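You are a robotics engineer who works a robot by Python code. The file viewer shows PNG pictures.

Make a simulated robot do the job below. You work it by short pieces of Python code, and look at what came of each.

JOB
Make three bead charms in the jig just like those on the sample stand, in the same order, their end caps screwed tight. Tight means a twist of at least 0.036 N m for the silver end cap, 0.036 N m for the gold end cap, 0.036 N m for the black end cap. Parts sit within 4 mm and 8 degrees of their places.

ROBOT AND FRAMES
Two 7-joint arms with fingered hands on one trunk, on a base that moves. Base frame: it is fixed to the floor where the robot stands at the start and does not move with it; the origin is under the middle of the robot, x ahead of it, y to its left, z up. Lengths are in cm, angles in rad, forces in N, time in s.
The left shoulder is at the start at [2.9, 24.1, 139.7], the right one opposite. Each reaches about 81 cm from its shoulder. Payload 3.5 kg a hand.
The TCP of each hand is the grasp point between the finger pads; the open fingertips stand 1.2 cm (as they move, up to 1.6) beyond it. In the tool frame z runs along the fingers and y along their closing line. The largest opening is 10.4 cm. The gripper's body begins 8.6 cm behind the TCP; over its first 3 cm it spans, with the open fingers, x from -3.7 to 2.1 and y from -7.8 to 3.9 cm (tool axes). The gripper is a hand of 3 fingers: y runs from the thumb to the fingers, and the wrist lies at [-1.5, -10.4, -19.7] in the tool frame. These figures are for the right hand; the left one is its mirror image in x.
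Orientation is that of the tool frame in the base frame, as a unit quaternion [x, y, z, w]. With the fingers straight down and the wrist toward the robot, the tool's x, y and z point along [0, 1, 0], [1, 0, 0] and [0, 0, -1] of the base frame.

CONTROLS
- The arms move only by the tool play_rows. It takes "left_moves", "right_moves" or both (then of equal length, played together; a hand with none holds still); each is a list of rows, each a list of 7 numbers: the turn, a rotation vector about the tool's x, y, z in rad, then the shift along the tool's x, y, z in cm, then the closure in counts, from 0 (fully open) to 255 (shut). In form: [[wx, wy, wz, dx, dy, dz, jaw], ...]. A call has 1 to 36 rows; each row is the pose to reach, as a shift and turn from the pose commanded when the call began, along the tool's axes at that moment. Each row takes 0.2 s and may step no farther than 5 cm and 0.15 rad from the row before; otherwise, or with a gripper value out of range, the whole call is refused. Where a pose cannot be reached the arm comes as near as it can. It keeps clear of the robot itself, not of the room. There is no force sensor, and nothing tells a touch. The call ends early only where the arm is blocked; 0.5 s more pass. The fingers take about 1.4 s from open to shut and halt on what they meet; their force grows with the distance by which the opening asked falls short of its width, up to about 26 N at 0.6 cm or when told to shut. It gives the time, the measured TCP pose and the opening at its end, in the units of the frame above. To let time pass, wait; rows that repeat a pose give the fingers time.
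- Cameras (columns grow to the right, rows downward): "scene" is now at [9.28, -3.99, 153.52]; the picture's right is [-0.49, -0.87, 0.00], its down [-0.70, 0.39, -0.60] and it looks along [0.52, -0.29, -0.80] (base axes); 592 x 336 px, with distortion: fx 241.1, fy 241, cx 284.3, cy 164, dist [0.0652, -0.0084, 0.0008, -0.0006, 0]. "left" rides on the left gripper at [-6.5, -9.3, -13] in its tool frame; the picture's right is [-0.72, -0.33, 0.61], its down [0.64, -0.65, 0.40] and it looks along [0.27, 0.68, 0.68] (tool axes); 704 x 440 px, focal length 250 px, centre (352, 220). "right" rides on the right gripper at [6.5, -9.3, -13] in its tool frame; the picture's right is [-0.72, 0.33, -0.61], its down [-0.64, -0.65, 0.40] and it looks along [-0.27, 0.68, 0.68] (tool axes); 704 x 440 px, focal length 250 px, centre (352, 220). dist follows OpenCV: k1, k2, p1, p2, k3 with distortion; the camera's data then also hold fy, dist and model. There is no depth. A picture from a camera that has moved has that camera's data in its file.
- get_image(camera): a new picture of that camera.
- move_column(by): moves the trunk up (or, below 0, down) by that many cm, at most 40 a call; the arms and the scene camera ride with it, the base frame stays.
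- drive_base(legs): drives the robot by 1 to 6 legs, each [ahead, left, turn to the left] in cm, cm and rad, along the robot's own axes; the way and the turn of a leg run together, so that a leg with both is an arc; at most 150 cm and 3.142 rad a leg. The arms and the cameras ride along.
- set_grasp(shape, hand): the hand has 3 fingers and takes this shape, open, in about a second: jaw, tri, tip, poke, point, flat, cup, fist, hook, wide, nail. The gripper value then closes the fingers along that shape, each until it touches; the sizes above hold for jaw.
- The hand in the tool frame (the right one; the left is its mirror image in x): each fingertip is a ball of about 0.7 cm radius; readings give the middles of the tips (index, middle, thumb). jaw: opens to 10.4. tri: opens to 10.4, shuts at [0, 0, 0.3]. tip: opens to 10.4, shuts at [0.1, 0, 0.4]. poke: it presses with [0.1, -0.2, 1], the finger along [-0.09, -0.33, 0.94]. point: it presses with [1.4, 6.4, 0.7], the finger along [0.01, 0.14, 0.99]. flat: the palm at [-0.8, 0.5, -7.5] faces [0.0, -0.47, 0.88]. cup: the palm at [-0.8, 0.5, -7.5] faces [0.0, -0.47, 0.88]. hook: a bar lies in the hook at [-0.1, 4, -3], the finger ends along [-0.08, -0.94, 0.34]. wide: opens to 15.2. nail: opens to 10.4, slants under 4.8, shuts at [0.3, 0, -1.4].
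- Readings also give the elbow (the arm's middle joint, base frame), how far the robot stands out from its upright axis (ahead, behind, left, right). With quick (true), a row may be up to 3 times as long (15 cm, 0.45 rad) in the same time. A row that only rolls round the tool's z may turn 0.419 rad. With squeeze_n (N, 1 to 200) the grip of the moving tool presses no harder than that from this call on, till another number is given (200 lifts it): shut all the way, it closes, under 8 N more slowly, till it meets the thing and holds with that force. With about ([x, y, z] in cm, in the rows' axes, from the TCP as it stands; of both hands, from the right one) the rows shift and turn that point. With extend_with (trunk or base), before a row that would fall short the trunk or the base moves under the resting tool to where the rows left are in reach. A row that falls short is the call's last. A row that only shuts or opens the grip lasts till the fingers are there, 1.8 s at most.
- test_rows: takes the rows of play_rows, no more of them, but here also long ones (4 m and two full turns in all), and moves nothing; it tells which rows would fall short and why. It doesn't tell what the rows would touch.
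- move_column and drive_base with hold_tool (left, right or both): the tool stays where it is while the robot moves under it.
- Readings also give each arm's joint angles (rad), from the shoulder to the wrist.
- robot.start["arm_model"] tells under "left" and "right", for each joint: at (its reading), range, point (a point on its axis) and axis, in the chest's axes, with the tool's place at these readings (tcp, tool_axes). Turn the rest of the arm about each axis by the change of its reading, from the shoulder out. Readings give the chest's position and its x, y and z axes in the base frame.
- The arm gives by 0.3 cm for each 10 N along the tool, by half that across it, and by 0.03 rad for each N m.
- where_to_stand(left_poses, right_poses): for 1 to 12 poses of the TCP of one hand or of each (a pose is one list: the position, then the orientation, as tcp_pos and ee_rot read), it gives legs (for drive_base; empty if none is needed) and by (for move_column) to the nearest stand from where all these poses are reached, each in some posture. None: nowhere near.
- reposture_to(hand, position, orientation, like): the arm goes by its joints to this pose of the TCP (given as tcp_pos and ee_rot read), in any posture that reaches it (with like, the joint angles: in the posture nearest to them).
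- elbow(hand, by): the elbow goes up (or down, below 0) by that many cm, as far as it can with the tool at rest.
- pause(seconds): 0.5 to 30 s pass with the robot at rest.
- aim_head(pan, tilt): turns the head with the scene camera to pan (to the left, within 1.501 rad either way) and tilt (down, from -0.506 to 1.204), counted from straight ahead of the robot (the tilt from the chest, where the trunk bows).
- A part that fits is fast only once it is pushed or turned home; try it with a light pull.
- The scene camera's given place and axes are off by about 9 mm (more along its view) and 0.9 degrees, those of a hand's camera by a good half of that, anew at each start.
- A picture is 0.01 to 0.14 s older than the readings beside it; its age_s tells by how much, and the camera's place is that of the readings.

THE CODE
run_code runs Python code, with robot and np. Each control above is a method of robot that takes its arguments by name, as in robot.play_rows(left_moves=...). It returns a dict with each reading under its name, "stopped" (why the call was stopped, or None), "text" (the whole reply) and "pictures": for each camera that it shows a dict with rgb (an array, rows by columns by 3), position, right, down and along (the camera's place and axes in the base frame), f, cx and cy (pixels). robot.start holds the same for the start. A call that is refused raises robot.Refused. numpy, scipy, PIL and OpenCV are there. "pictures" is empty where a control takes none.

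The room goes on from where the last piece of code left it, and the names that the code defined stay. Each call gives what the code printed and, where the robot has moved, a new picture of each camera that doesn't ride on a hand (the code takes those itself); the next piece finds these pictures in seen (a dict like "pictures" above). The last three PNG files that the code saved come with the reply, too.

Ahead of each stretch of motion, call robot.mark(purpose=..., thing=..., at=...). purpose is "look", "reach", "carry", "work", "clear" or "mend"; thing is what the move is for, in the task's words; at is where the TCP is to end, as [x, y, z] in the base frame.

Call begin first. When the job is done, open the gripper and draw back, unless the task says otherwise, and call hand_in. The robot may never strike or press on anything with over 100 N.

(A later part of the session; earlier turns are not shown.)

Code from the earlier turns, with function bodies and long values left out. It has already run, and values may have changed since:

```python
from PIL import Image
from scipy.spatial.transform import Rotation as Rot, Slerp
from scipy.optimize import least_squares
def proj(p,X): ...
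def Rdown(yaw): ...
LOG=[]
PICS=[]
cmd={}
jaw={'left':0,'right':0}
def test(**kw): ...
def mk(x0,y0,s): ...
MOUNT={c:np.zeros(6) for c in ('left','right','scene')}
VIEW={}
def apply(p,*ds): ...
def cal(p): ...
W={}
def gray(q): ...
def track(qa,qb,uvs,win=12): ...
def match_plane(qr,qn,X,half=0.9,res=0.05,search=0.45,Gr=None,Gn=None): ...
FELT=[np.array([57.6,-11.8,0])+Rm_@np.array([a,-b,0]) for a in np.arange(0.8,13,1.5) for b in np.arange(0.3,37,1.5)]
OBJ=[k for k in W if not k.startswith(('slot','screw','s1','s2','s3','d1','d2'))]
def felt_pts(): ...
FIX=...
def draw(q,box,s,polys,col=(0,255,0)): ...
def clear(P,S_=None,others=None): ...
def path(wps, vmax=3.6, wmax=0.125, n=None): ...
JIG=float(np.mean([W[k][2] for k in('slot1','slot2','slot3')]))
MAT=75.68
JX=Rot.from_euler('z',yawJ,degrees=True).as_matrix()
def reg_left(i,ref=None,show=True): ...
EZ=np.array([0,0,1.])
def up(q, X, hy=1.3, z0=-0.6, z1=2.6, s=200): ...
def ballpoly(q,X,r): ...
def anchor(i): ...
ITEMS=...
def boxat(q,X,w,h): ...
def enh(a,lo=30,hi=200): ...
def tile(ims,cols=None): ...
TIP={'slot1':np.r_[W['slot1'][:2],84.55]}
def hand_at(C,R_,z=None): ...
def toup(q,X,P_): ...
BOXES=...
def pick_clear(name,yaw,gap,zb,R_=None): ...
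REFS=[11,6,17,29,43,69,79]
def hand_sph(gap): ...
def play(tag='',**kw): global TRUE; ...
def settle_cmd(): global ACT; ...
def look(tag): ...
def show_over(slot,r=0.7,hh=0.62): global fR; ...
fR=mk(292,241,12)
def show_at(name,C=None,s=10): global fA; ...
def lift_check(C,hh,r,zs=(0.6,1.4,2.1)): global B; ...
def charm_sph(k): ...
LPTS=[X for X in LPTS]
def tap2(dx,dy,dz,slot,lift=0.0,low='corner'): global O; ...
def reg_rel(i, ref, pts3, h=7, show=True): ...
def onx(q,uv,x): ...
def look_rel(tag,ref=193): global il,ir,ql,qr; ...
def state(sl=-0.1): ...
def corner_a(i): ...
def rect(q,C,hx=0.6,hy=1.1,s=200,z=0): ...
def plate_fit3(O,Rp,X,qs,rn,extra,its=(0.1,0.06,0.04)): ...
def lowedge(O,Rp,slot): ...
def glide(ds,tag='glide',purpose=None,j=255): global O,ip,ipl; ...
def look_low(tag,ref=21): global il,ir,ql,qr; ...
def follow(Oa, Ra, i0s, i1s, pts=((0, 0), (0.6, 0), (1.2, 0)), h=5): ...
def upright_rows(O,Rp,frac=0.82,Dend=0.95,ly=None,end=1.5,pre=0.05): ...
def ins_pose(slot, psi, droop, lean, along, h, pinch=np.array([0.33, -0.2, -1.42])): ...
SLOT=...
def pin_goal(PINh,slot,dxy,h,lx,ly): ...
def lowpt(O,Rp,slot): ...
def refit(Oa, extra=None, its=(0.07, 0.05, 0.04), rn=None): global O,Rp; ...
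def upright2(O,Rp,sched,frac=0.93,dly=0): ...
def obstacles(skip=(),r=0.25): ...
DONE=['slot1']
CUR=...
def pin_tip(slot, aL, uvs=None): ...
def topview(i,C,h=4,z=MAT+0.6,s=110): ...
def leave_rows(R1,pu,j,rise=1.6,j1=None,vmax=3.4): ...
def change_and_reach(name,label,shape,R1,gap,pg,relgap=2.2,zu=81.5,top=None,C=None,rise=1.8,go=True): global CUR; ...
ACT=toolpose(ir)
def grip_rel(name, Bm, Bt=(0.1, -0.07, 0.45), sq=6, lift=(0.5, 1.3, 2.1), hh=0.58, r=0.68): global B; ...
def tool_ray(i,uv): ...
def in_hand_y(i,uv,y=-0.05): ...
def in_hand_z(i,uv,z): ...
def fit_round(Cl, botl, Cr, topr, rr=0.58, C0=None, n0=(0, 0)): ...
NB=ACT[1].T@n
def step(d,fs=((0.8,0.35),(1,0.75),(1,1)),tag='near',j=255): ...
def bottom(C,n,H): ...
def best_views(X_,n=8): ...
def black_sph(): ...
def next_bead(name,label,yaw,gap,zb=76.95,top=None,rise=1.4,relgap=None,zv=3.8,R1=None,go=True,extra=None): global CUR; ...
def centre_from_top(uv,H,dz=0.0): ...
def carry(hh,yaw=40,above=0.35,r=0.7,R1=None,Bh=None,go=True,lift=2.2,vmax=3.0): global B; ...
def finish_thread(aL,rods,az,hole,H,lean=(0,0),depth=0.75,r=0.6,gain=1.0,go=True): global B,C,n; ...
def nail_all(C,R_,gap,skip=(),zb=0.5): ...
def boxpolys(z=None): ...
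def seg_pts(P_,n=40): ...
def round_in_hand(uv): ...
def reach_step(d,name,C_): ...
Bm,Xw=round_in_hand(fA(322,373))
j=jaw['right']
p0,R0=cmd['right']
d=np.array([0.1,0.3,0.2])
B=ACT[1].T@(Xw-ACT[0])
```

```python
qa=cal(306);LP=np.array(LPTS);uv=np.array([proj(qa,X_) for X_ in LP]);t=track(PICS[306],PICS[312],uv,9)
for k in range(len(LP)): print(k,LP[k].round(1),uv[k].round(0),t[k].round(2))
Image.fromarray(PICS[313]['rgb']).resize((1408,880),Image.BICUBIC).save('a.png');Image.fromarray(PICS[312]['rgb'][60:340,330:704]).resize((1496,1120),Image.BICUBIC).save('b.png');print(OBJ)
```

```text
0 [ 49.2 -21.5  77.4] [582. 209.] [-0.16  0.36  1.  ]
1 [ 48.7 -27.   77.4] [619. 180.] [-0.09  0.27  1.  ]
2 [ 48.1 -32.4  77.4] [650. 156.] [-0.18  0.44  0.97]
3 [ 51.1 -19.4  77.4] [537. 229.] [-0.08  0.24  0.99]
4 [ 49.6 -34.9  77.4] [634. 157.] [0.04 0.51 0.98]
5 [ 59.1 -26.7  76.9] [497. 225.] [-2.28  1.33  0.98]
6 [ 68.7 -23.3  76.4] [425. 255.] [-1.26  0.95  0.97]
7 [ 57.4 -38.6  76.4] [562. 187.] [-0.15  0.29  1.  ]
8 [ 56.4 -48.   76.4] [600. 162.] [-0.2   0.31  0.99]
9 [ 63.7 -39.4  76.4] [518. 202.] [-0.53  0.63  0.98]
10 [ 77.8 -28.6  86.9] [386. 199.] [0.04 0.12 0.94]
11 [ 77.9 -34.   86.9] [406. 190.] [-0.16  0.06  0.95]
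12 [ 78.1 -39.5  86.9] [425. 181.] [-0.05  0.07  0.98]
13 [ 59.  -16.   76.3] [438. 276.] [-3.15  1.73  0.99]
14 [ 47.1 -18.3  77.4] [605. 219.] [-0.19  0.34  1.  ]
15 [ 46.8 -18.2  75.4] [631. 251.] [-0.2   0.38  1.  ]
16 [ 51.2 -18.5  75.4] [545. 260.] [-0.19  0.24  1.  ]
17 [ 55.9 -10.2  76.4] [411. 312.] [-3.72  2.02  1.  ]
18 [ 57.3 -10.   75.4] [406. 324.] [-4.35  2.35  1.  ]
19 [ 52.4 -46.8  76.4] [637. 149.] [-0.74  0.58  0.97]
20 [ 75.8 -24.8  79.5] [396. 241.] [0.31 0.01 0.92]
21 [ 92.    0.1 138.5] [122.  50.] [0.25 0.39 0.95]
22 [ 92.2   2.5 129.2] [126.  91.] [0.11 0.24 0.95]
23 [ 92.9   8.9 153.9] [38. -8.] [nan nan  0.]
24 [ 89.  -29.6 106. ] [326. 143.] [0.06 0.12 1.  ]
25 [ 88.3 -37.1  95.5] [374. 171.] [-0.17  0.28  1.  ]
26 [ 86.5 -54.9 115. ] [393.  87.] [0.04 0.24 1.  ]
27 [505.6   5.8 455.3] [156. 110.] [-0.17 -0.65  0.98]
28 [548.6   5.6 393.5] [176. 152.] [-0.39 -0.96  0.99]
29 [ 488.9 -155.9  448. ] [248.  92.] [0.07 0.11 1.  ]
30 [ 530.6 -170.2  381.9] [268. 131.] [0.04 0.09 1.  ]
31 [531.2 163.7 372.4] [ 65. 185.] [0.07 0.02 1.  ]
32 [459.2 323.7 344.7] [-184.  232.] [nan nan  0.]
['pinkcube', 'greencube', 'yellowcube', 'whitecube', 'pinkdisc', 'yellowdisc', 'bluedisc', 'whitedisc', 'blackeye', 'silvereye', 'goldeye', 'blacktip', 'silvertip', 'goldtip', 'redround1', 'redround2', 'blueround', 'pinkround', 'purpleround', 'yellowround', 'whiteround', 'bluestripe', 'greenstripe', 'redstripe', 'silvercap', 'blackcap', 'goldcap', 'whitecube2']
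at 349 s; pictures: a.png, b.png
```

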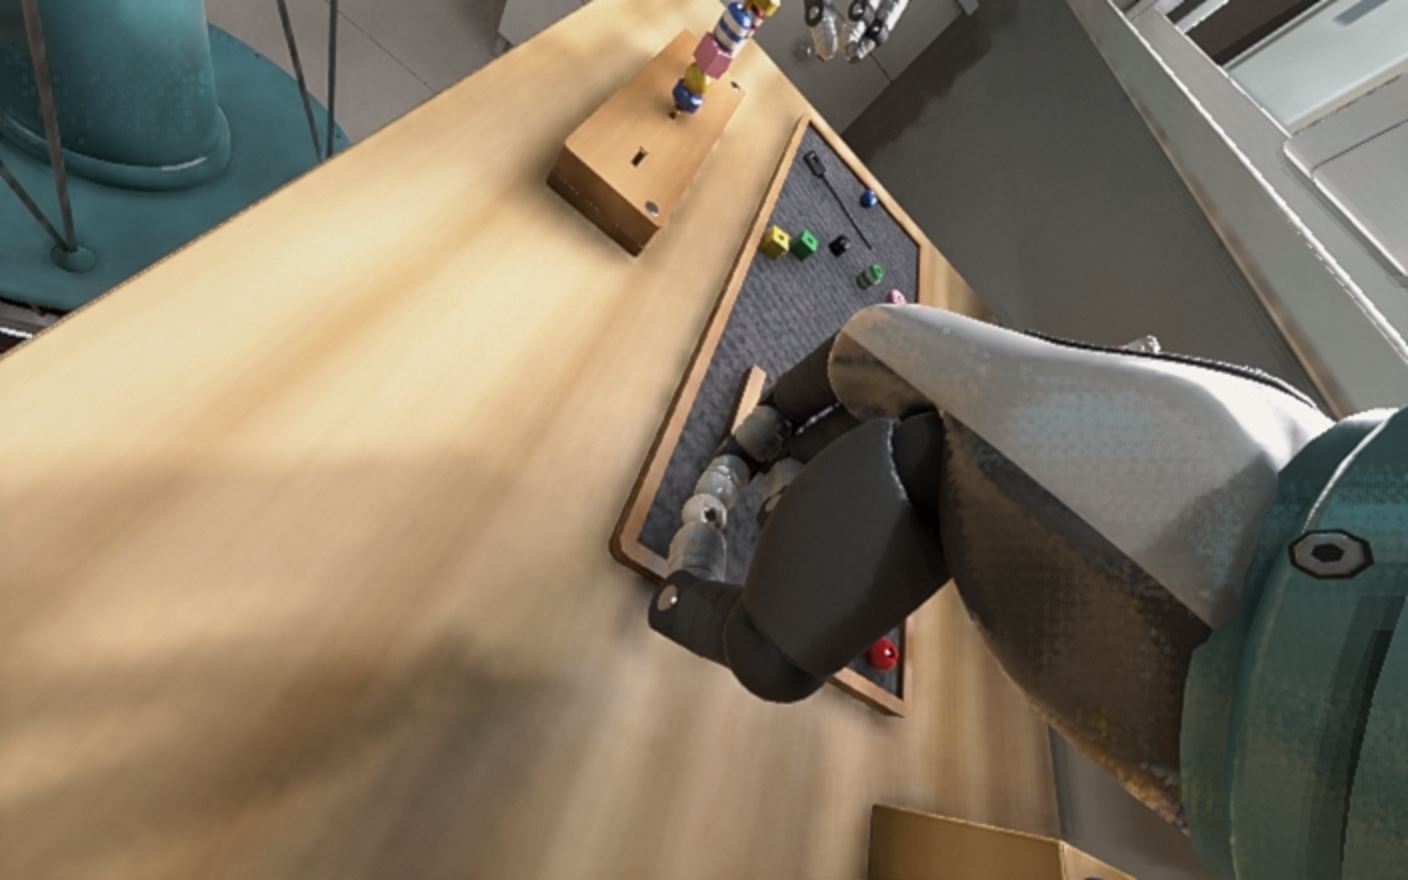

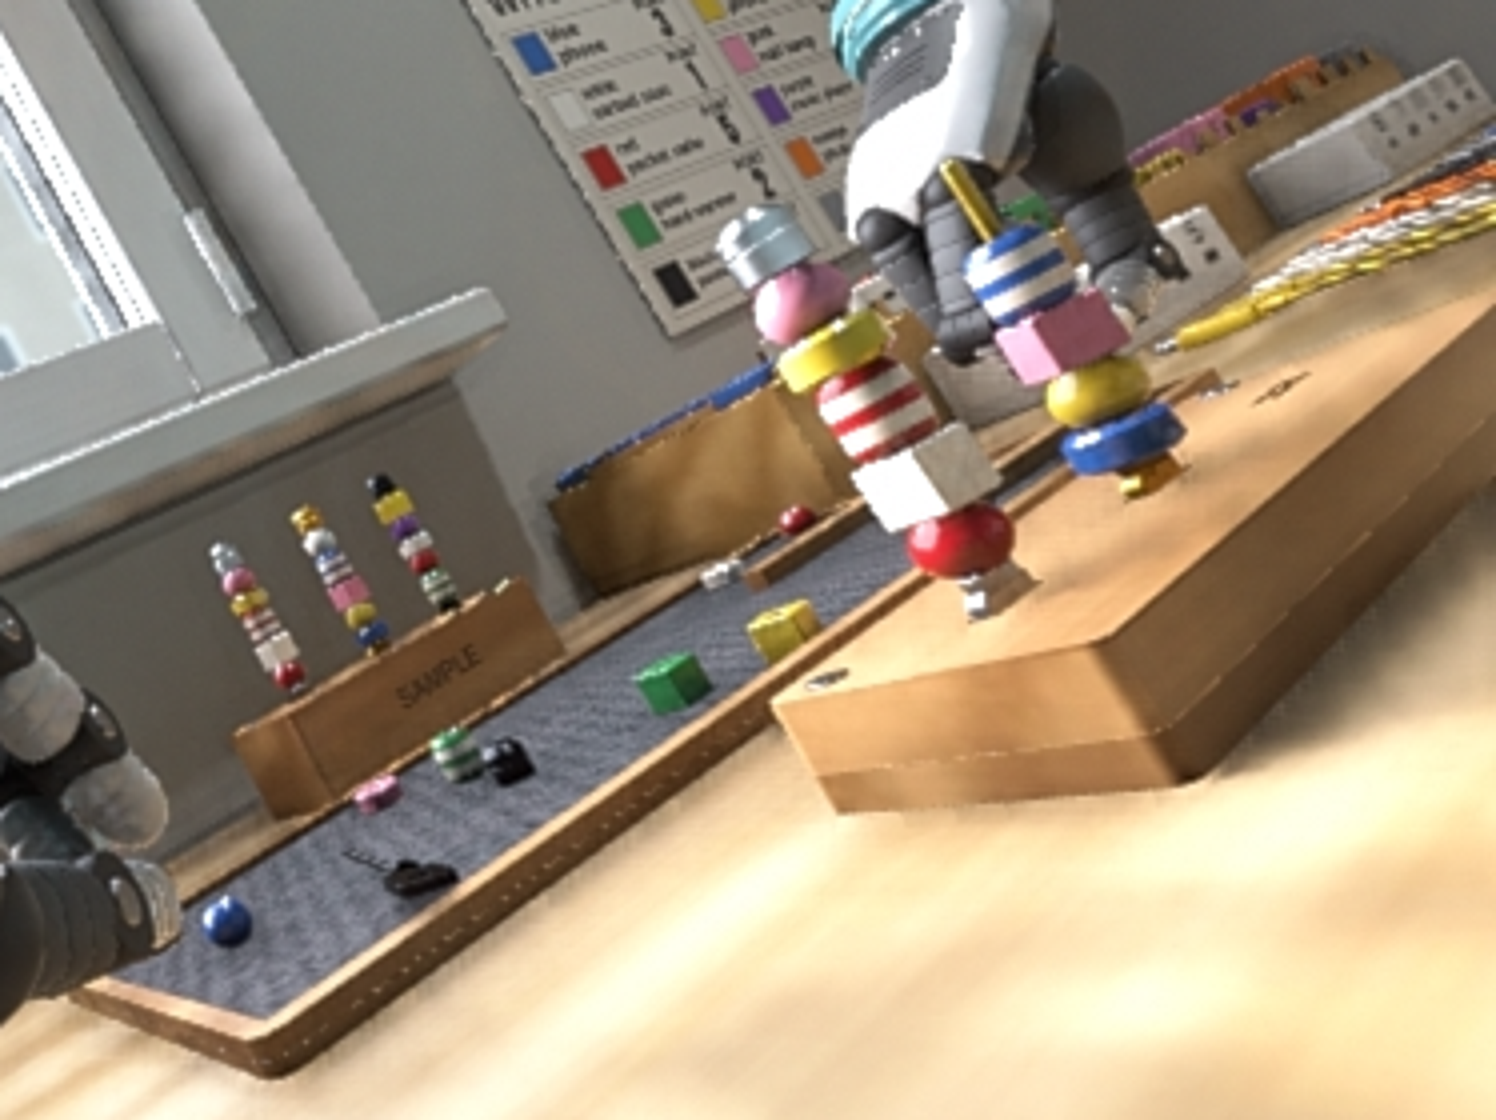

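```python
STAT=[0,1,2,3,4,14,15,16,10,11,12,20,21,22,24,25,26,29,30,31];LPTS_ALL=list(LPTS);LPTS[:]=[LPTS_ALL[k] for k in STAT]
reg_left(306);reg_left(312)
TC=np.array([63.,-30.,0])
def G(g,P_): P_=np.array(P_,float);return (P_-TC)@Rot.from_euler('z',g[2]).as_matrix().T+TC+[g[0],g[1],0]
qa,qb=cal(306),cal(312);TPl=[LPTS_ALL[k] for k in(5,6,9,13,17,18,19)]+[W[k]-[0,0,0.3] for k in('yellowcube','whitedisc','greenstripe')]+[W[k] for k in('blueround','redround2','blackcap')]
uv=np.array([proj(qa,X_) for X_ in TPl]);t=track(PICS[306],PICS[312],uv,6);ol=[(X_,u_+d[:2]) for X_,u_,d in zip(TPl,uv,t) if d[2]>0.93];print(len(ol))
ra=cal(307);VIEW[313]=np.zeros(6);Gr=np.log(gray(PICS[307])+10);Gn=np.log(gray(PICS[313])+10)
SP=[W['slot3'],W['screwR'],W['screwL'],W['slot2']+[0,0,1.0]]+[np.array([x_,y_,75.18]) for x_,y_ in((44,-38),(47,-40),(50,-42),(45,-46),(48,-50),(51,-38),(43,-33),(53,-28))]+[np.r_[(W['slot3']+JX@[a,b,0])[:2],JIG] for a,b in((-2,-3),(2,-3))]
TPr=felt_pts()+[W[k] for k in('greencube','yellowcube','blackeye','pinkdisc')]+[np.array([53.7,-49.3,76.02]),np.array([57.4,-38.6,76.44])]
def matches(pts,half,thr,qref):
    o=[]
    for X_ in pts:
        m=match_plane(qref,cal(313),X_,half=half,search=0.9,Gr=Gr,Gn=Gn)
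        if m and m[1]>thr: o.append((X_,m[0]))
    return o
os_=matches(SP,1.1,0.8,ra);ot=matches(TPr,0.8,0.72,ra);print(len(os_),len(ot))
def f(x):
    q=apply(PICS[313],x[3:],MOUNT['right']);r=[x[3:]/np.array([0.09]*3+[0.003]*3)]
    r+=[(proj(qb,G(x[:3],X_))-u_)/0.2 for X_,u_ in ol]+[(proj(q,X_)-u_)/0.3 for X_,u_ in os_]+[(proj(q,G(x[:3],X_))-u_)/0.4 for X_,u_ in ot];return np.concatenate(r)
s=least_squares(f,np.zeros(9),loss='soft_l1',x_scale='jac');sd=np.sqrt(np.diag(np.linalg.inv(s.jac.T@s.jac)));print(s.x[:2],np.degrees(s.x[2]),'sd',sd[:2],np.degrees(sd[2]),s.x[3:]);rr=np.abs(s.fun[6:]).reshape(-1,2).max(1);print(rr[:len(ol)].round(1),rr[len(ol):len(ol)+len(os_)].round(1),np.median(rr[len(ol)+len(os_):]))
```

```text
reg 306 left 14 med 0.13 max 0.53 [ 0.003  0.005 -0.005] [-0.141  0.151 -0.195]
reg 312 left 14 med 0.09 max 1.1 [-0.005 -0.017 -0.024] [-0.263 -0.005 -0.027]
13
7 27
[0.064 0.273] -0.33564991973675395 sd [0.012 0.014] 0.043998234364202776 [-0.107 -0.054 -0.098  0.    -0.     0.   ]
[ 2.   1.   2.4  0.6 17.2  0.9  0.7  0.2  0.6  0.5  1.   0.7  1. ] [0.1 0.6 0.5 0.8 0.1 0.3 0.3] 0.35328915045781173
at 349 s; pictures: none, as the robot has not moved
```

```python
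g1=s.x[:3].copy();VIEW[313]=s.x[3:].copy()
TRAYMOVES=[]
JIGK=('slot1','slot2','slot3','screwL','screwR','s1top','s2top','s3top')
def move_tray(g,idx):
    global FELT
    TRAYMOVES.append((idx,np.array(g)))
    for k in W:
        if k not in JIGK: W[k]=G(g,W[k])
    for k in ITEMS: ITEMS[k]=W[k]
    Rz=Rot.from_euler('z',g[2]).as_matrix()[:2,:2]
    for k,(c,u_,L,w,zt) in list(BOXES.items()): BOXES[k]=(G(g,np.r_[c,0])[:2],Rz@u_,L,w,zt)
    FELT=[G(g,np.r_[np.array(X_)[:2],MAT]) for X_ in FELT]
def cal_tray(j):
    q=dict(cal(j))
    for idx,g in TRAYMOVES:
        if j<idx:
            Rz=Rot.from_euler('z',g[2]).as_matrix();q.update(position=G(g,q['position']),right=Rz@q['right'],down=Rz@q['down'],along=Rz@q['along'])
    return q
def register(i,refs,show=True,felt=True,extra=(),sp=0.09,sr=0.002):
    q=PICS[i];obs=list(extra);qn=cal(i);Gn=np.log(gray(q)+10);fp=felt_pts() if felt else []
    for j in refs:
        q0,q1=cal(j),cal_tray(j);Gr=np.log(gray(q0)+10)
        for X_,h,thr,sg,qq in [(W[k],h,0.8,0.3,q0 if k in JIGK else q1) for k,h in FIX.items()]+[(X_,0.8,0.7,0.5,q1) for X_ in fp]:
            m=match_plane(qq,qn,X_,half=h,Gr=Gr,Gn=Gn)
            if m and m[1]>thr: obs.append((X_,m[0],sg))
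    if not obs: print('no features');return
    X_=np.array([o[0] for o in obs]);uv=np.array([o[1] for o in obs]);sg=np.array([o[2] for o in obs])[:,None]
    f=lambda d:np.r_[d/np.array([sp]*3+[sr]*3),((np.atleast_2d(proj(apply(q,d,MOUNT[q['cam']]),X_))-uv)/sg).ravel()]
    s=least_squares(f,VIEW.get(i,np.zeros(6)),loss='soft_l1',x_scale='jac');VIEW[i]=s.x
    e=np.linalg.norm(np.atleast_2d(proj(cal(i),X_))-uv,axis=1)
    if show: print('reg',i,q['cam'],len(obs),'med err',np.median(e).round(2),'max',e.max().round(2),s.x[:3],s.x[3:]*1000)
    return obs
move_tray(g1,308);FIX.pop('slot2',None);register(313,REFS);anchor(313);settle_cmd();ql,qr=cal(312),cal(313)
Bw=in_hand_y(313,mk(316,228,12)(434,361),-0.15);print(Bw)
carry(0.62,yaw=38,above=0.35,r=0.68,Bh=(0.3,-0.1,-1.12),lift=0,R1=Rdown(38)@Rot.from_euler('x',4,degrees=True).as_matrix())
```

```text
reg 313 right 108 med err 0.19 max 1.63 [-0.116 -0.06  -0.129] [-0.467 -0.307 -0.33 ]
actual - nominal [-0.094 -0.04   0.4  ]
[ 0.415 -0.15  -1.569]
13 [[ 2.4  4.2  6.2  7.8  9.1 10.2  8.5  8.8  8.7  8.5  8.   7.6  7.5]
 [31.8 30.4 28.6 26.5 24.2 22.  19.8 17.5 15.7 15.  14.9 14.8 14.8]
 [15.9 14.5 12.6 10.5  8.4  6.7  4.8  2.8  1.6  1.3  0.8  0.4  0.3]]
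every row is in reach
right fingertips at the last pose, as now bent (base frame): [[49.6, -26.4, 86.1], [49.6, -27.9, 90.4], [47.8, -27.9, 86.4]]
carry right t 351.8 pos [ 48.86 -27.38  84.78] err [-0.044 -0.189  0.384] roterr [0.009 0.004 0.001] gap 0.72 q [1.777, 1.045, -1.862, 2.251, 1.011, -0.874, 0.737]
reg 314 left 14 med 0.15 max 2.24 [ 0.009  0.005 -0.015] [ 0.026  0.227 -0.366]
reg 315 right 84 med err 0.25 max 2.62 [-0.015  0.047  0.014] [ 1.516 -0.893  3.165]
pics 314 315 cam-based err [-0.028 -0.087  0.393] rot [0.593 0.225 0.028] tips [[0.37, 0.95, -1.4], [-0.88, -0.23, -5.68], [0.29, -1.22, -1.64]]
actual - nominal [-0.047 -0.095  0.473]
bead rel tip [-0.024 -0.099  1.366]
(307, 230, 371, 294)
at 352 s; pictures: scene, a.png
```

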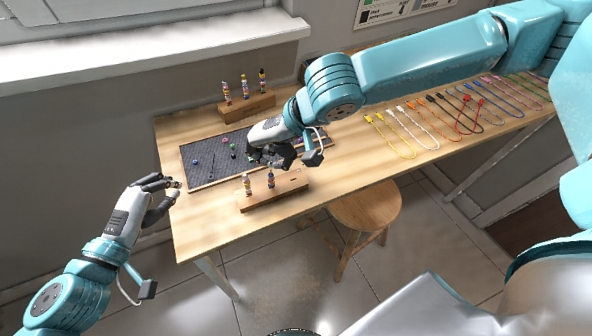

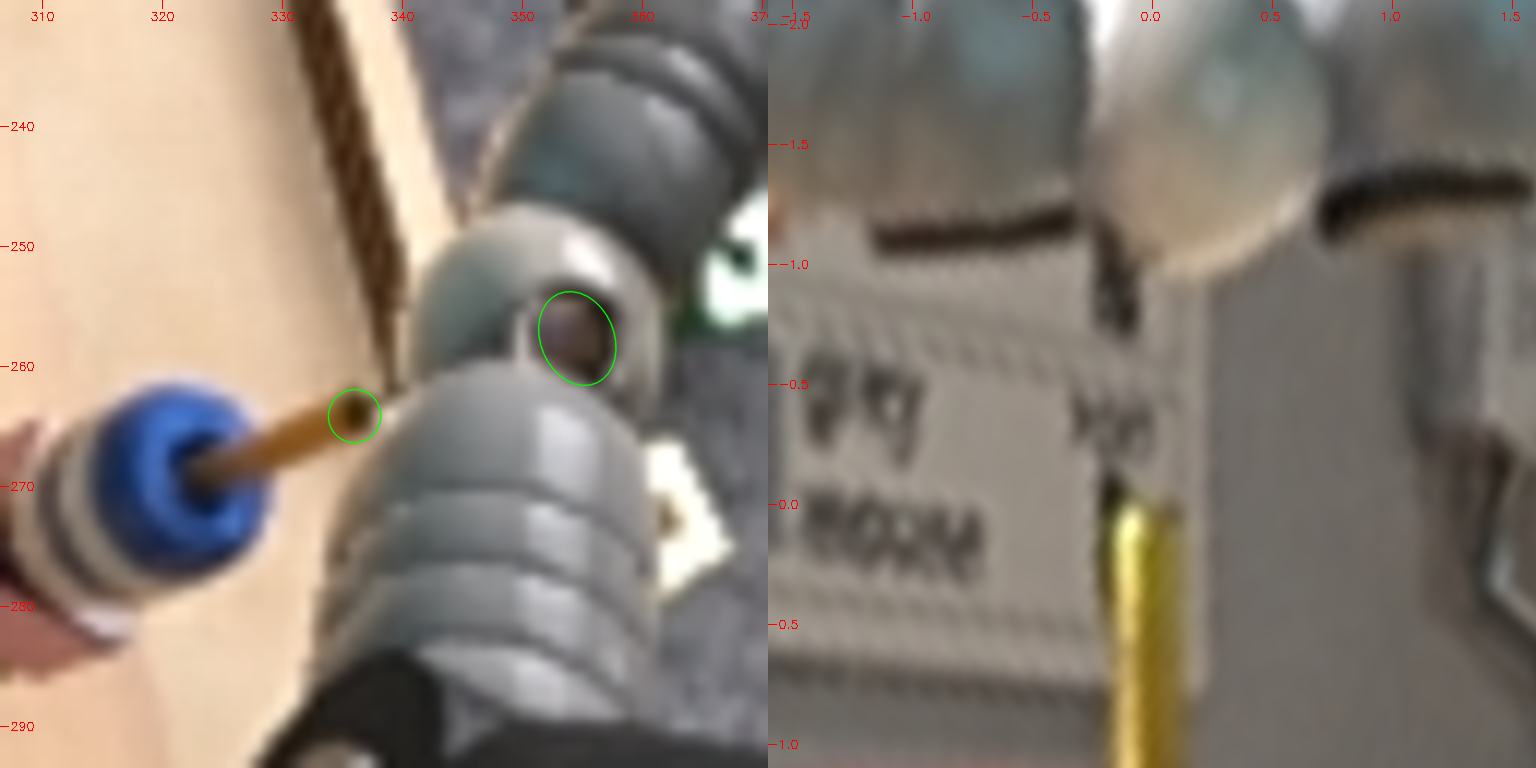

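```python
Told=pin_tip(SLOT,-0.015,[fR(250,452),fR(340,417)]);da=toup(ql,Told,TIP[SLOT])[0,0]
C,n=fit_round((0.1-da,1.6),None,fR(537,332),fR(571,335),rr=0.52)
a=enh(draw(qr,boxat(qr,C,40,40),20,[ballpoly(qr,C,0.68)]),0,220);b=enh(up(ql,C,hy=1.3,z0=-1.3,z1=1.3,s=307),40,220);Image.fromarray(tile([a,b])).save('a.png');print(boxat(qr,C,40,40))
```

```text
tip moved [0.001 0.045] rel slot [0.04 0.06 7.2 ]
centre rel tip [-0.06 -0.05  1.64] n [-0.25 -0.15  0.96] tilt 16.7 res [-1.9  1.4 -1.8  1.5  0.  -0. ] in hand [ 0.4  -0.08 -1.39] [ 0.05 -0.35 -0.94]
(330, 237, 370, 277)
at 352 s; pictures: a.png
```

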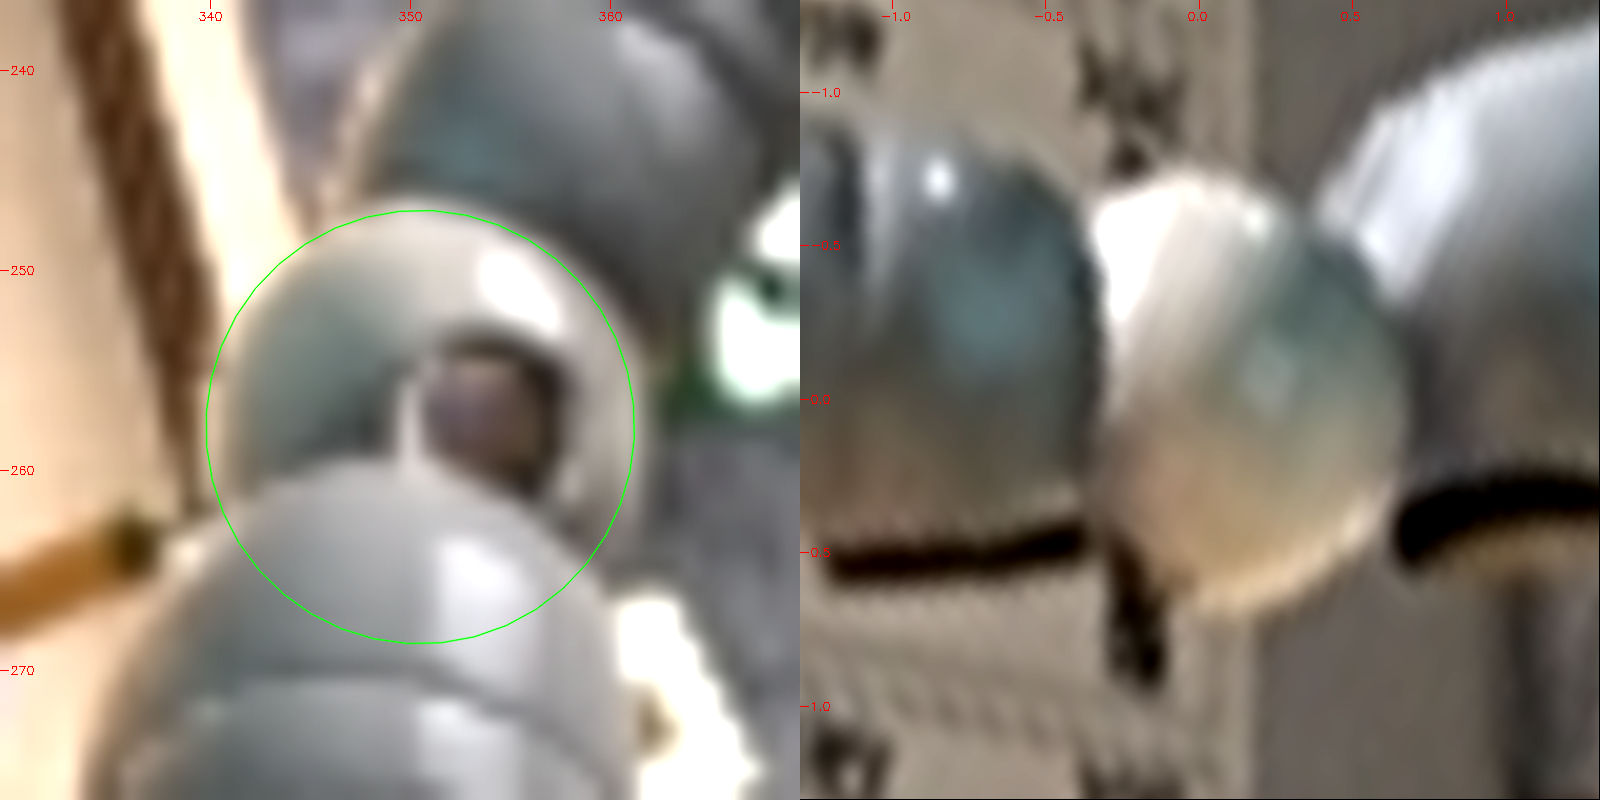

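```python
fZ=mk(330,237,20);a0,z0=toup(ql,TIP[SLOT],C)[0]
C,n=fit_round((a0+0.02,z0+0.0),(a0+0.02-0.23,z0-0.53),fZ(435,420),fZ(495,415),rr=0.56,C0=C,n0=n[:2])
def level_and_hover(C,n,H,share=0.9,hb=0.3):
    global B,NB
    p0,R0=cmd['right'];B=ACT[1].T@(C-ACT[0]);NB=ACT[1].T@n;rv=np.cross(n,EZ);rv=rv/np.linalg.norm(rv)*np.arccos(n[2])*share;dR=Rot.from_rotvec(rv).as_matrix();R1=dR@R0;Cc=p0+R0@B
    sh=TIP[SLOT]+[0,0,hb]+dR@n*H/2-C;Cf=Cc+sh;up_=max(0.0,0.6+sh[2])
    P=path([(Cc-R0@B,R0,255),(Cc+sh*[1,1,0]+[0,0,up_]-R1@B,R1,255)],wmax=0.12);top=Cc[2]+up_-Cf[2];P+=[(Cf+[0,0,top*f]-R1@B,R1,255) for f in(0.55,0.15,0)]
    cl=clear(P,S_=hand_sph(1.2),others=np.vstack([charm_sph(k) for k in DONE]));print(len(P),cl);r=test(right=P);assert r['text'].startswith('every') and cl[2].min()>0.3
    robot.mark(purpose='carry',thing=CUR,at=[float(v) for v in P[-1][0]]);play('level',right=P);look('over');show_over(SLOT,0.68,H/2-0.04)
level_and_hover(C,n,1.24)
```

```text
centre rel tip [-0.04 -0.06  1.65] n [-0.31 -0.11  0.94] tilt 19.2 res [-1.4  0.4 -0.9  0.8  0.4  0.4 -0.2  0.1] in hand [ 0.38 -0.08 -1.41] [ 0.11 -0.37 -0.92]
7 [[ 7.6  7.3  7.   6.9  6.5  6.2  6.1]
 [14.8 14.6 14.4 14.4 14.3 14.2 14.2]
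 [ 2.8  2.7  2.6  2.6  2.5  2.4  2.4]]
every row is in reach
right fingertips at the last pose, as now bent (base frame): [[49.4, -26.3, 85.1], [50.8, -27.4, 89.3], [47.9, -27.7, 86.0]]
level right t 353.5 pos [ 48.56 -27.38  84.  ] err [ 0.029 -0.086  0.287] roterr [-0.002 -0.003  0.003] gap 0.72 q [1.815, 0.881, -1.859, 2.025, 1.422, -1.03, 0.538]
reg 316 left 14 med 0.13 max 2.13 [-0.001  0.005 -0.003] [-0.135  0.124 -0.104]
reg 317 right 73 med err 0.24 max 2.71 [-0.118  0.142 -0.006] [-0.317 -0.54   4.517]
pics 316 317 cam-based err [-0.087  0.033  0.245] rot [-0.199 -0.142  0.043] tips [[0.37, 0.95, -1.4], [-0.88, -0.23, -5.68], [0.29, -1.22, -1.64]]
actual - nominal [-0.097  0.014  0.34 ]
bead rel tip [-0.073  0.107  0.786]
(317, 227, 381, 291)
at 354 s; pictures: scene, a.png
```

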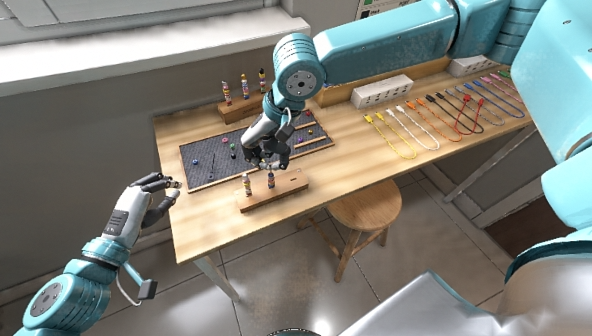

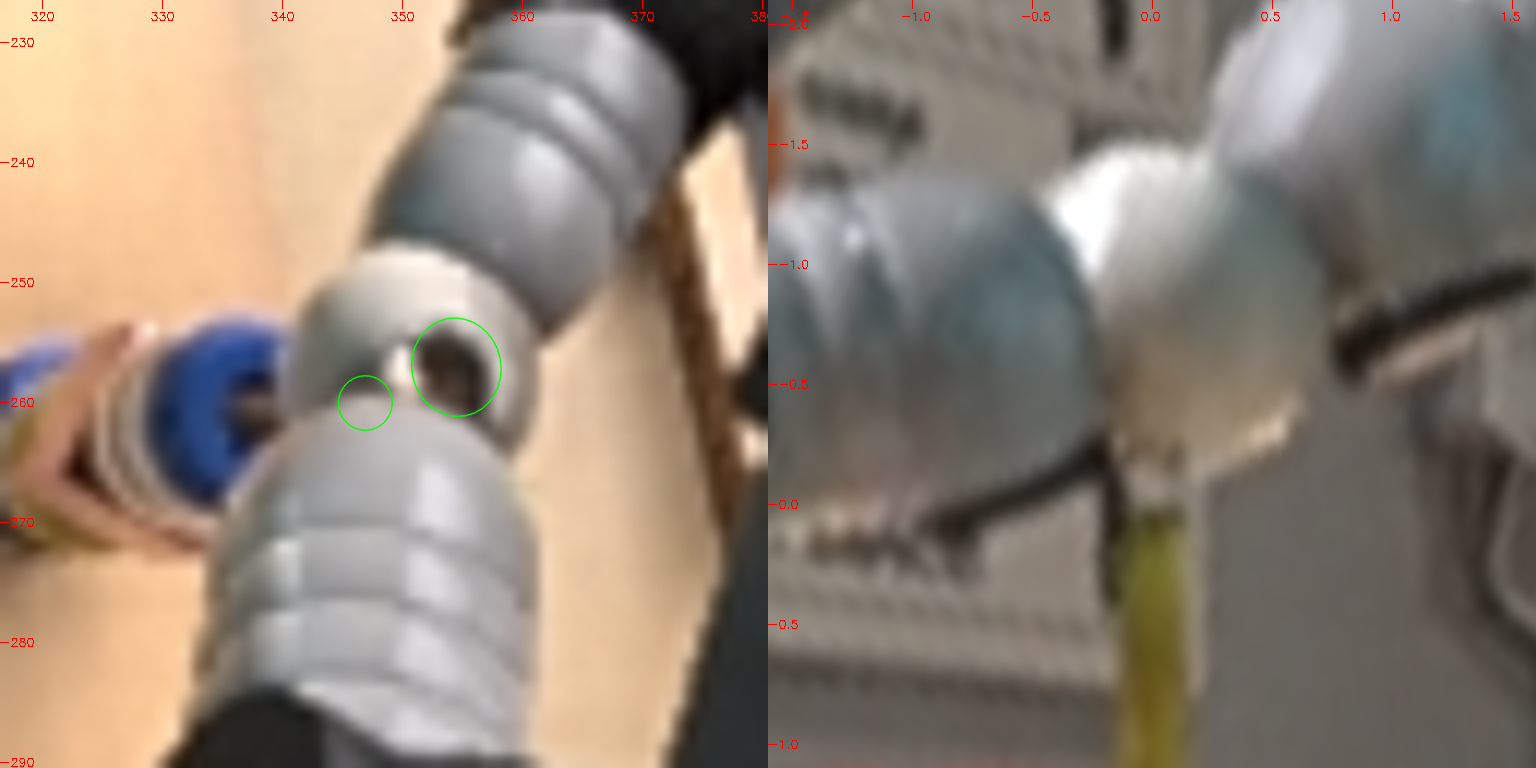

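```python
step([0.05,-0.11,-0.92],fs=((0.9,0.06),(1,0.3),(1,0.65),(1,1)),tag='thread');show_over(SLOT,0.68,0.58)
```

```text
thread right t 354.6 pos [ 48.67 -27.55  83.25] err [ 0.099 -0.168  0.484] roterr [ 0.001 -0.001  0.002] gap 0.72 q [1.796, 0.881, -1.864, 2.012, 1.407, -1.016, 0.529]
reg 318 left 14 med 0.13 max 1.23 [0.005 0.007 0.002] [-0.103  0.177 -0.334]
reg 319 right 76 med err 0.23 max 2.63 [-0.086  0.095 -0.075] [ 0.242 -0.132  2.777]
pics 318 319 cam-based err [ 0.006 -0.122  0.324] rot [ 0.033  0.015 -0.015] tips [[0.37, 0.95, -1.4], [-0.88, -0.23, -5.68], [0.29, -1.22, -1.64]]
actual - nominal [-0.013 -0.119  0.392]
asked [ 0.05 -0.11 -0.92] moved [ 0.13 -0.24 -0.87]
bead rel tip [ 0.061 -0.137 -0.082]
(319, 223, 383, 287)
at 355 s; pictures: scene, a.png
```

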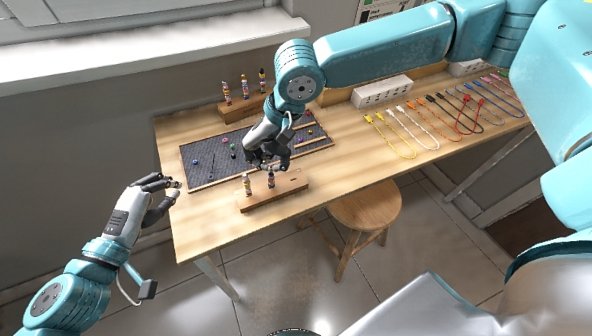

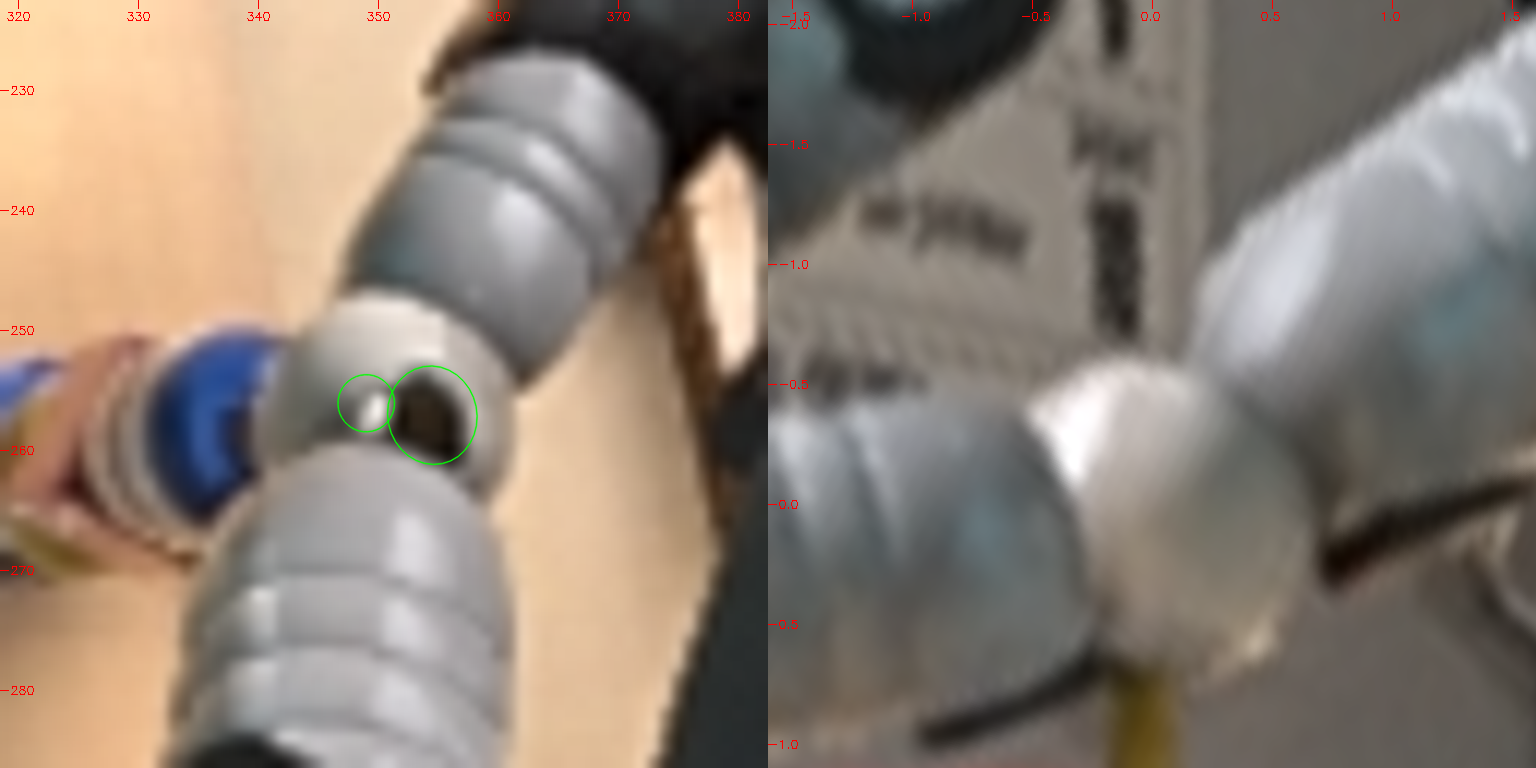

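```python
for k in range(73,99):
    t=LOG[k];r=t[1];Rm=t[2]['right'][1];print(k,t[0],round(r['t'],1),r['right_tcp_pos'],'yaw %.0f'%np.degrees(np.arctan2(Rm[1,1],Rm[0,1])),r['right_shape'],r['right_finger_gap'],r['right_fingertips'])
print([(p['idx'],p.get('tag')) for p in PICS[118:168] if p['cam']=='right'])
```

```text
73 reach 130.7 [60.39, -12.98, 77.37] yaw 43 tip 1.47 [[0.06, 1.61, 0.36], [-0.93, -0.4, -4.69], [0.03, -1.63, 0.31]]
74 grip 132.2 [60.37, -12.77, 76.72] yaw 43 tip 0.38 [[0.09, 1.09, 0.53], [-0.89, -0.47, -4.85], [-0.06, -1.13, 0.21]]
75 lift 133.2 [60.38, -12.81, 78.73] yaw 43 tip 0.37 [[0.13, 0.97, 0.34], [-0.9, -0.3, -5.48], [0.05, -1.14, 0.38]]
76 carry 135.5 [49.26, -21.49, 86.09] yaw 85 tip 0.46 [[0.11, 1.07, 0.6], [-0.9, -0.3, -5.48], [0.15, -1.16, 0.3]]
77 thread 136.7 [49.61, -21.53, 85.46] yaw 85 tip 0.46 [[0.11, 1.07, 0.6], [-0.91, -0.31, -5.32], [0.15, -1.16, 0.3]]
78 seatcap 137.5 [49.6, -21.46, 85.26] yaw 85 tip 0.39 [[0.11, 1.07, 0.6], [-0.91, -0.39, -5.28], [0.02, -1.14, 0.34]]
79 twist 140.1 [49.26, -22.0, 85.25] yaw 5 tip 0.41 [[0.11, 1.07, 0.6], [-0.91, -0.39, -5.28], [0.03, -1.17, 0.4]]
80 rewind 144.3 [49.03, -21.43, 84.91] yaw 148 tip 2.09 [[0.13, 1.46, 0.3], [-0.91, -0.36, -4.86], [-0.06, -1.49, 0.14]]
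81 twist 149.7 [49.35, -21.83, 84.9] yaw 8 tip 0.66 [[0.23, 1.05, 0.39], [-0.89, -0.13, -5.91], [0.07, -1.03, 0.27]]
82 rewind 153.7 [48.98, -21.39, 85.11] yaw 148 tip 1.9 [[-0.02, 1.72, 0.33], [-0.79, -0.38, -4.68], [0.0, -1.81, 0.28]]
83 twist 158.9 [49.28, -21.77, 84.92] yaw 8 tip 0.77 [[0.06, 0.97, 0.36], [-0.84, -0.24, -5.82], [0.13, -1.17, 0.2]]
84 pull 159.7 [49.29, -21.57, 85.21] yaw 8 tip 0.76 [[0.06, 0.97, 0.36], [-0.84, -0.24, -5.82], [-0.02, -1.17, 0.25]]
85 setdown 160.3 [49.29, -21.53, 84.99] yaw 8 tip 0.76 [[0.06, 0.97, 0.36], [-0.84, -0.24, -5.82], [-0.02, -1.17, 0.25]]
86 rewind 164.4 [49.16, -21.46, 84.92] yaw 150 tip 1.8 [[0.1, 1.79, 0.45], [-0.98, -0.39, -4.71], [-0.03, -1.87, 0.31]]
87 twist 169.9 [49.39, -21.58, 84.94] yaw 7 tip 0.0 [[0.27, -0.38, 0.15], [-0.83, -0.21, -5.88], [-0.66, 0.47, -0.2]]
88 backoff 171.9 [49.29, -20.32, 86.89] yaw 7 tip 2.3 [[-0.01, 1.98, 0.43], [-0.89, -0.35, -4.7], [0.01, -2.0, 0.3]]
89 side 174.9 [49.32, -22.12, 84.5] yaw 28 tip 2.3 [[-0.01, 1.98, 0.43], [-0.89, -0.35, -4.7], [0.01, -2.0, 0.3]]
90 sidegrip 176.6 [49.33, -22.05, 84.4] yaw 28 tip 0.62 [[0.07, 0.69, 0.46], [-0.85, -0.31, -5.21], [-0.01, -1.08, 0.18]]
91 sidegrip 179.6 [48.98, -21.48, 84.46] yaw 28 tip 0.78 [[0.18, 0.47, 0.34], [-0.96, -0.33, -5.06], [0.02, -0.82, 0.21]]
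92 up 184.9 [49.24, -21.48, 87.94] yaw 125 tip 2.37 [[-0.02, 2.08, 0.42], [-0.91, -0.3, -4.63], [0.05, -2.08, 0.32]]
93 tri 185.8 [49.22, -21.45, 87.95] yaw 125 tri 9.36 [[0.82, 5.72, 0.25], [-1.06, 5.49, 0.41], [0.02, -5.83, 0.14]]
94 reach 187.8 [49.36, -21.47, 84.87] yaw 125 tri 2.7 [[0.86, 2.1, 0.43], [-0.86, 2.01, 0.39], [-0.03, -2.09, 0.25]]
95 grip 189.3 [49.42, -21.43, 84.66] yaw 125 tri 0.31 [[0.97, 0.73, 0.44], [-0.91, 0.99, 0.35], [0.14, -0.96, 0.36]]
96 twist 191.6 [49.17, -21.85, 84.52] yaw 80 tri 0.0 [[0.79, 0.29, 0.33], [-0.88, 0.11, 0.11], [0.13, 0.12, 0.08]]
97 ease 192.7 [49.06, -22.16, 84.58] yaw 80 tri 0.47 [[0.8, 0.88, 0.39], [-0.85, 0.86, 0.3], [0.04, -1.07, 0.26]]
98 free 194.3 [49.22, -21.45, 86.85] yaw 80 tri 2.79 [[0.89, 2.11, 0.39], [-0.87, 2.12, 0.36], [0.03, -2.24, 0.24]]
[(119, 'at'), (121, 'grip'), (123, 'lift'), (125, 'over'), (127, 'thread'), (129, 'seatcap'), (131, 'twist'), (133, 'rewound'), (135, 'twist'), (137, 'rew'), (139, 'twist'), (141, 'pull'), (143, 'twist'), (145, 'backoff'), (147, 'side'), (149, 'sidegrip'), (151, 'sidegrip'), (153, 'tri'), (155, 'tri at'), (157, 'tri grip'), (159, 'twist'), (161, 'ease'), (163, 'free'), (165, 'fallen'), (167, 'at')]
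at 355 s; pictures: none, as the robot has not moved
```

```python
print([(y,)+pick_clear('goldcap',y,1.85,76.45) for y in range(10,101,10)])
change_and_reach('goldcap','gold end cap','tip',Rdown(48),1.85,hand_at(W['goldcap'],Rdown(48),76.9),top=1.2,relgap=2.1,rise=2.0,zu=81.0)
```

```text
[(10, 0.04, 'd2'), (20, 0.11, 'd2'), (30, 0.24, 'd2'), (40, 0.45, 'd2'), (50, 0.73, 'd2'), (60, 1.07, 'd2'), (70, 1.12, 'right'), (80, 1.07, 'right'), (90, 0.91, 'purpleround'), (100, 0.73, 'purpleround')]
9 [[ 6.3  7.3  8.5  8.7  8.6  7.9  6.9  6.   5.6]
 [14.  15.6 18.  20.6 23.3 25.9 28.4 30.4 31.1]
 [ 0.9  1.9  4.6  7.6  9.2  7.3  5.9  5.3  4.8]]
open [ 3.9 29.8  4.7]
every row is in reach
right fingertips at the last pose, as now bent (base frame): [[60.3, -44.4, 78.9], [60.6, -46.1, 83.2], [58.9, -46.1, 79.1]]
release right t 356.2 pos [ 48.66 -27.54  83.26] err [ 0.072 -0.132  0.484] roterr [ 0.001 -0.001  0.002] gap 2.04 q [1.796, 0.881, -1.864, 2.012, 1.407, -1.014, 0.531]
over right t 358.4 pos [ 59.9  -45.32  81.5 ] err [-0.168 -0.09   0.5  ] roterr [-0.001 -0.004 -0.003] gap 2.04 q [1.578, 1.148, -1.681, 1.482, 1.944, -0.74, -0.73]
reach right t 363.1 pos [ 59.93 -45.33  77.65] err [-0.138 -0.1    0.55 ] roterr [-0.003 -0.001 -0.003] gap 1.73 q [1.515, 1.108, -1.719, 1.421, 1.997, -0.658, -0.812]
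reg 320 left 13 med 0.1 max 2.63 [-0.001  0.001 -0.013] [-0.087  0.244 -0.121]
reg 321 right 237 med err 0.16 max 4.6 [-0.038 -0.049 -0.116] [-1.074 -0.258  2.168]
pics 320 321 cam-based err [-0.2   -0.109  0.597] rot [-0.206 -0.022 -0.19 ] tips [[0.03, 1.67, 0.35], [-0.92, -0.31, -4.68], [-0.03, -1.72, 0.32]]
actual - nominal [-0.203 -0.133  0.675]
tips [[ 60.881 -44.072  77.513]
 [ 58.649 -46.624  77.551]] mid rel [-0.201 -0.155  0.652]
at 363 s; pictures: scene, a.png
```

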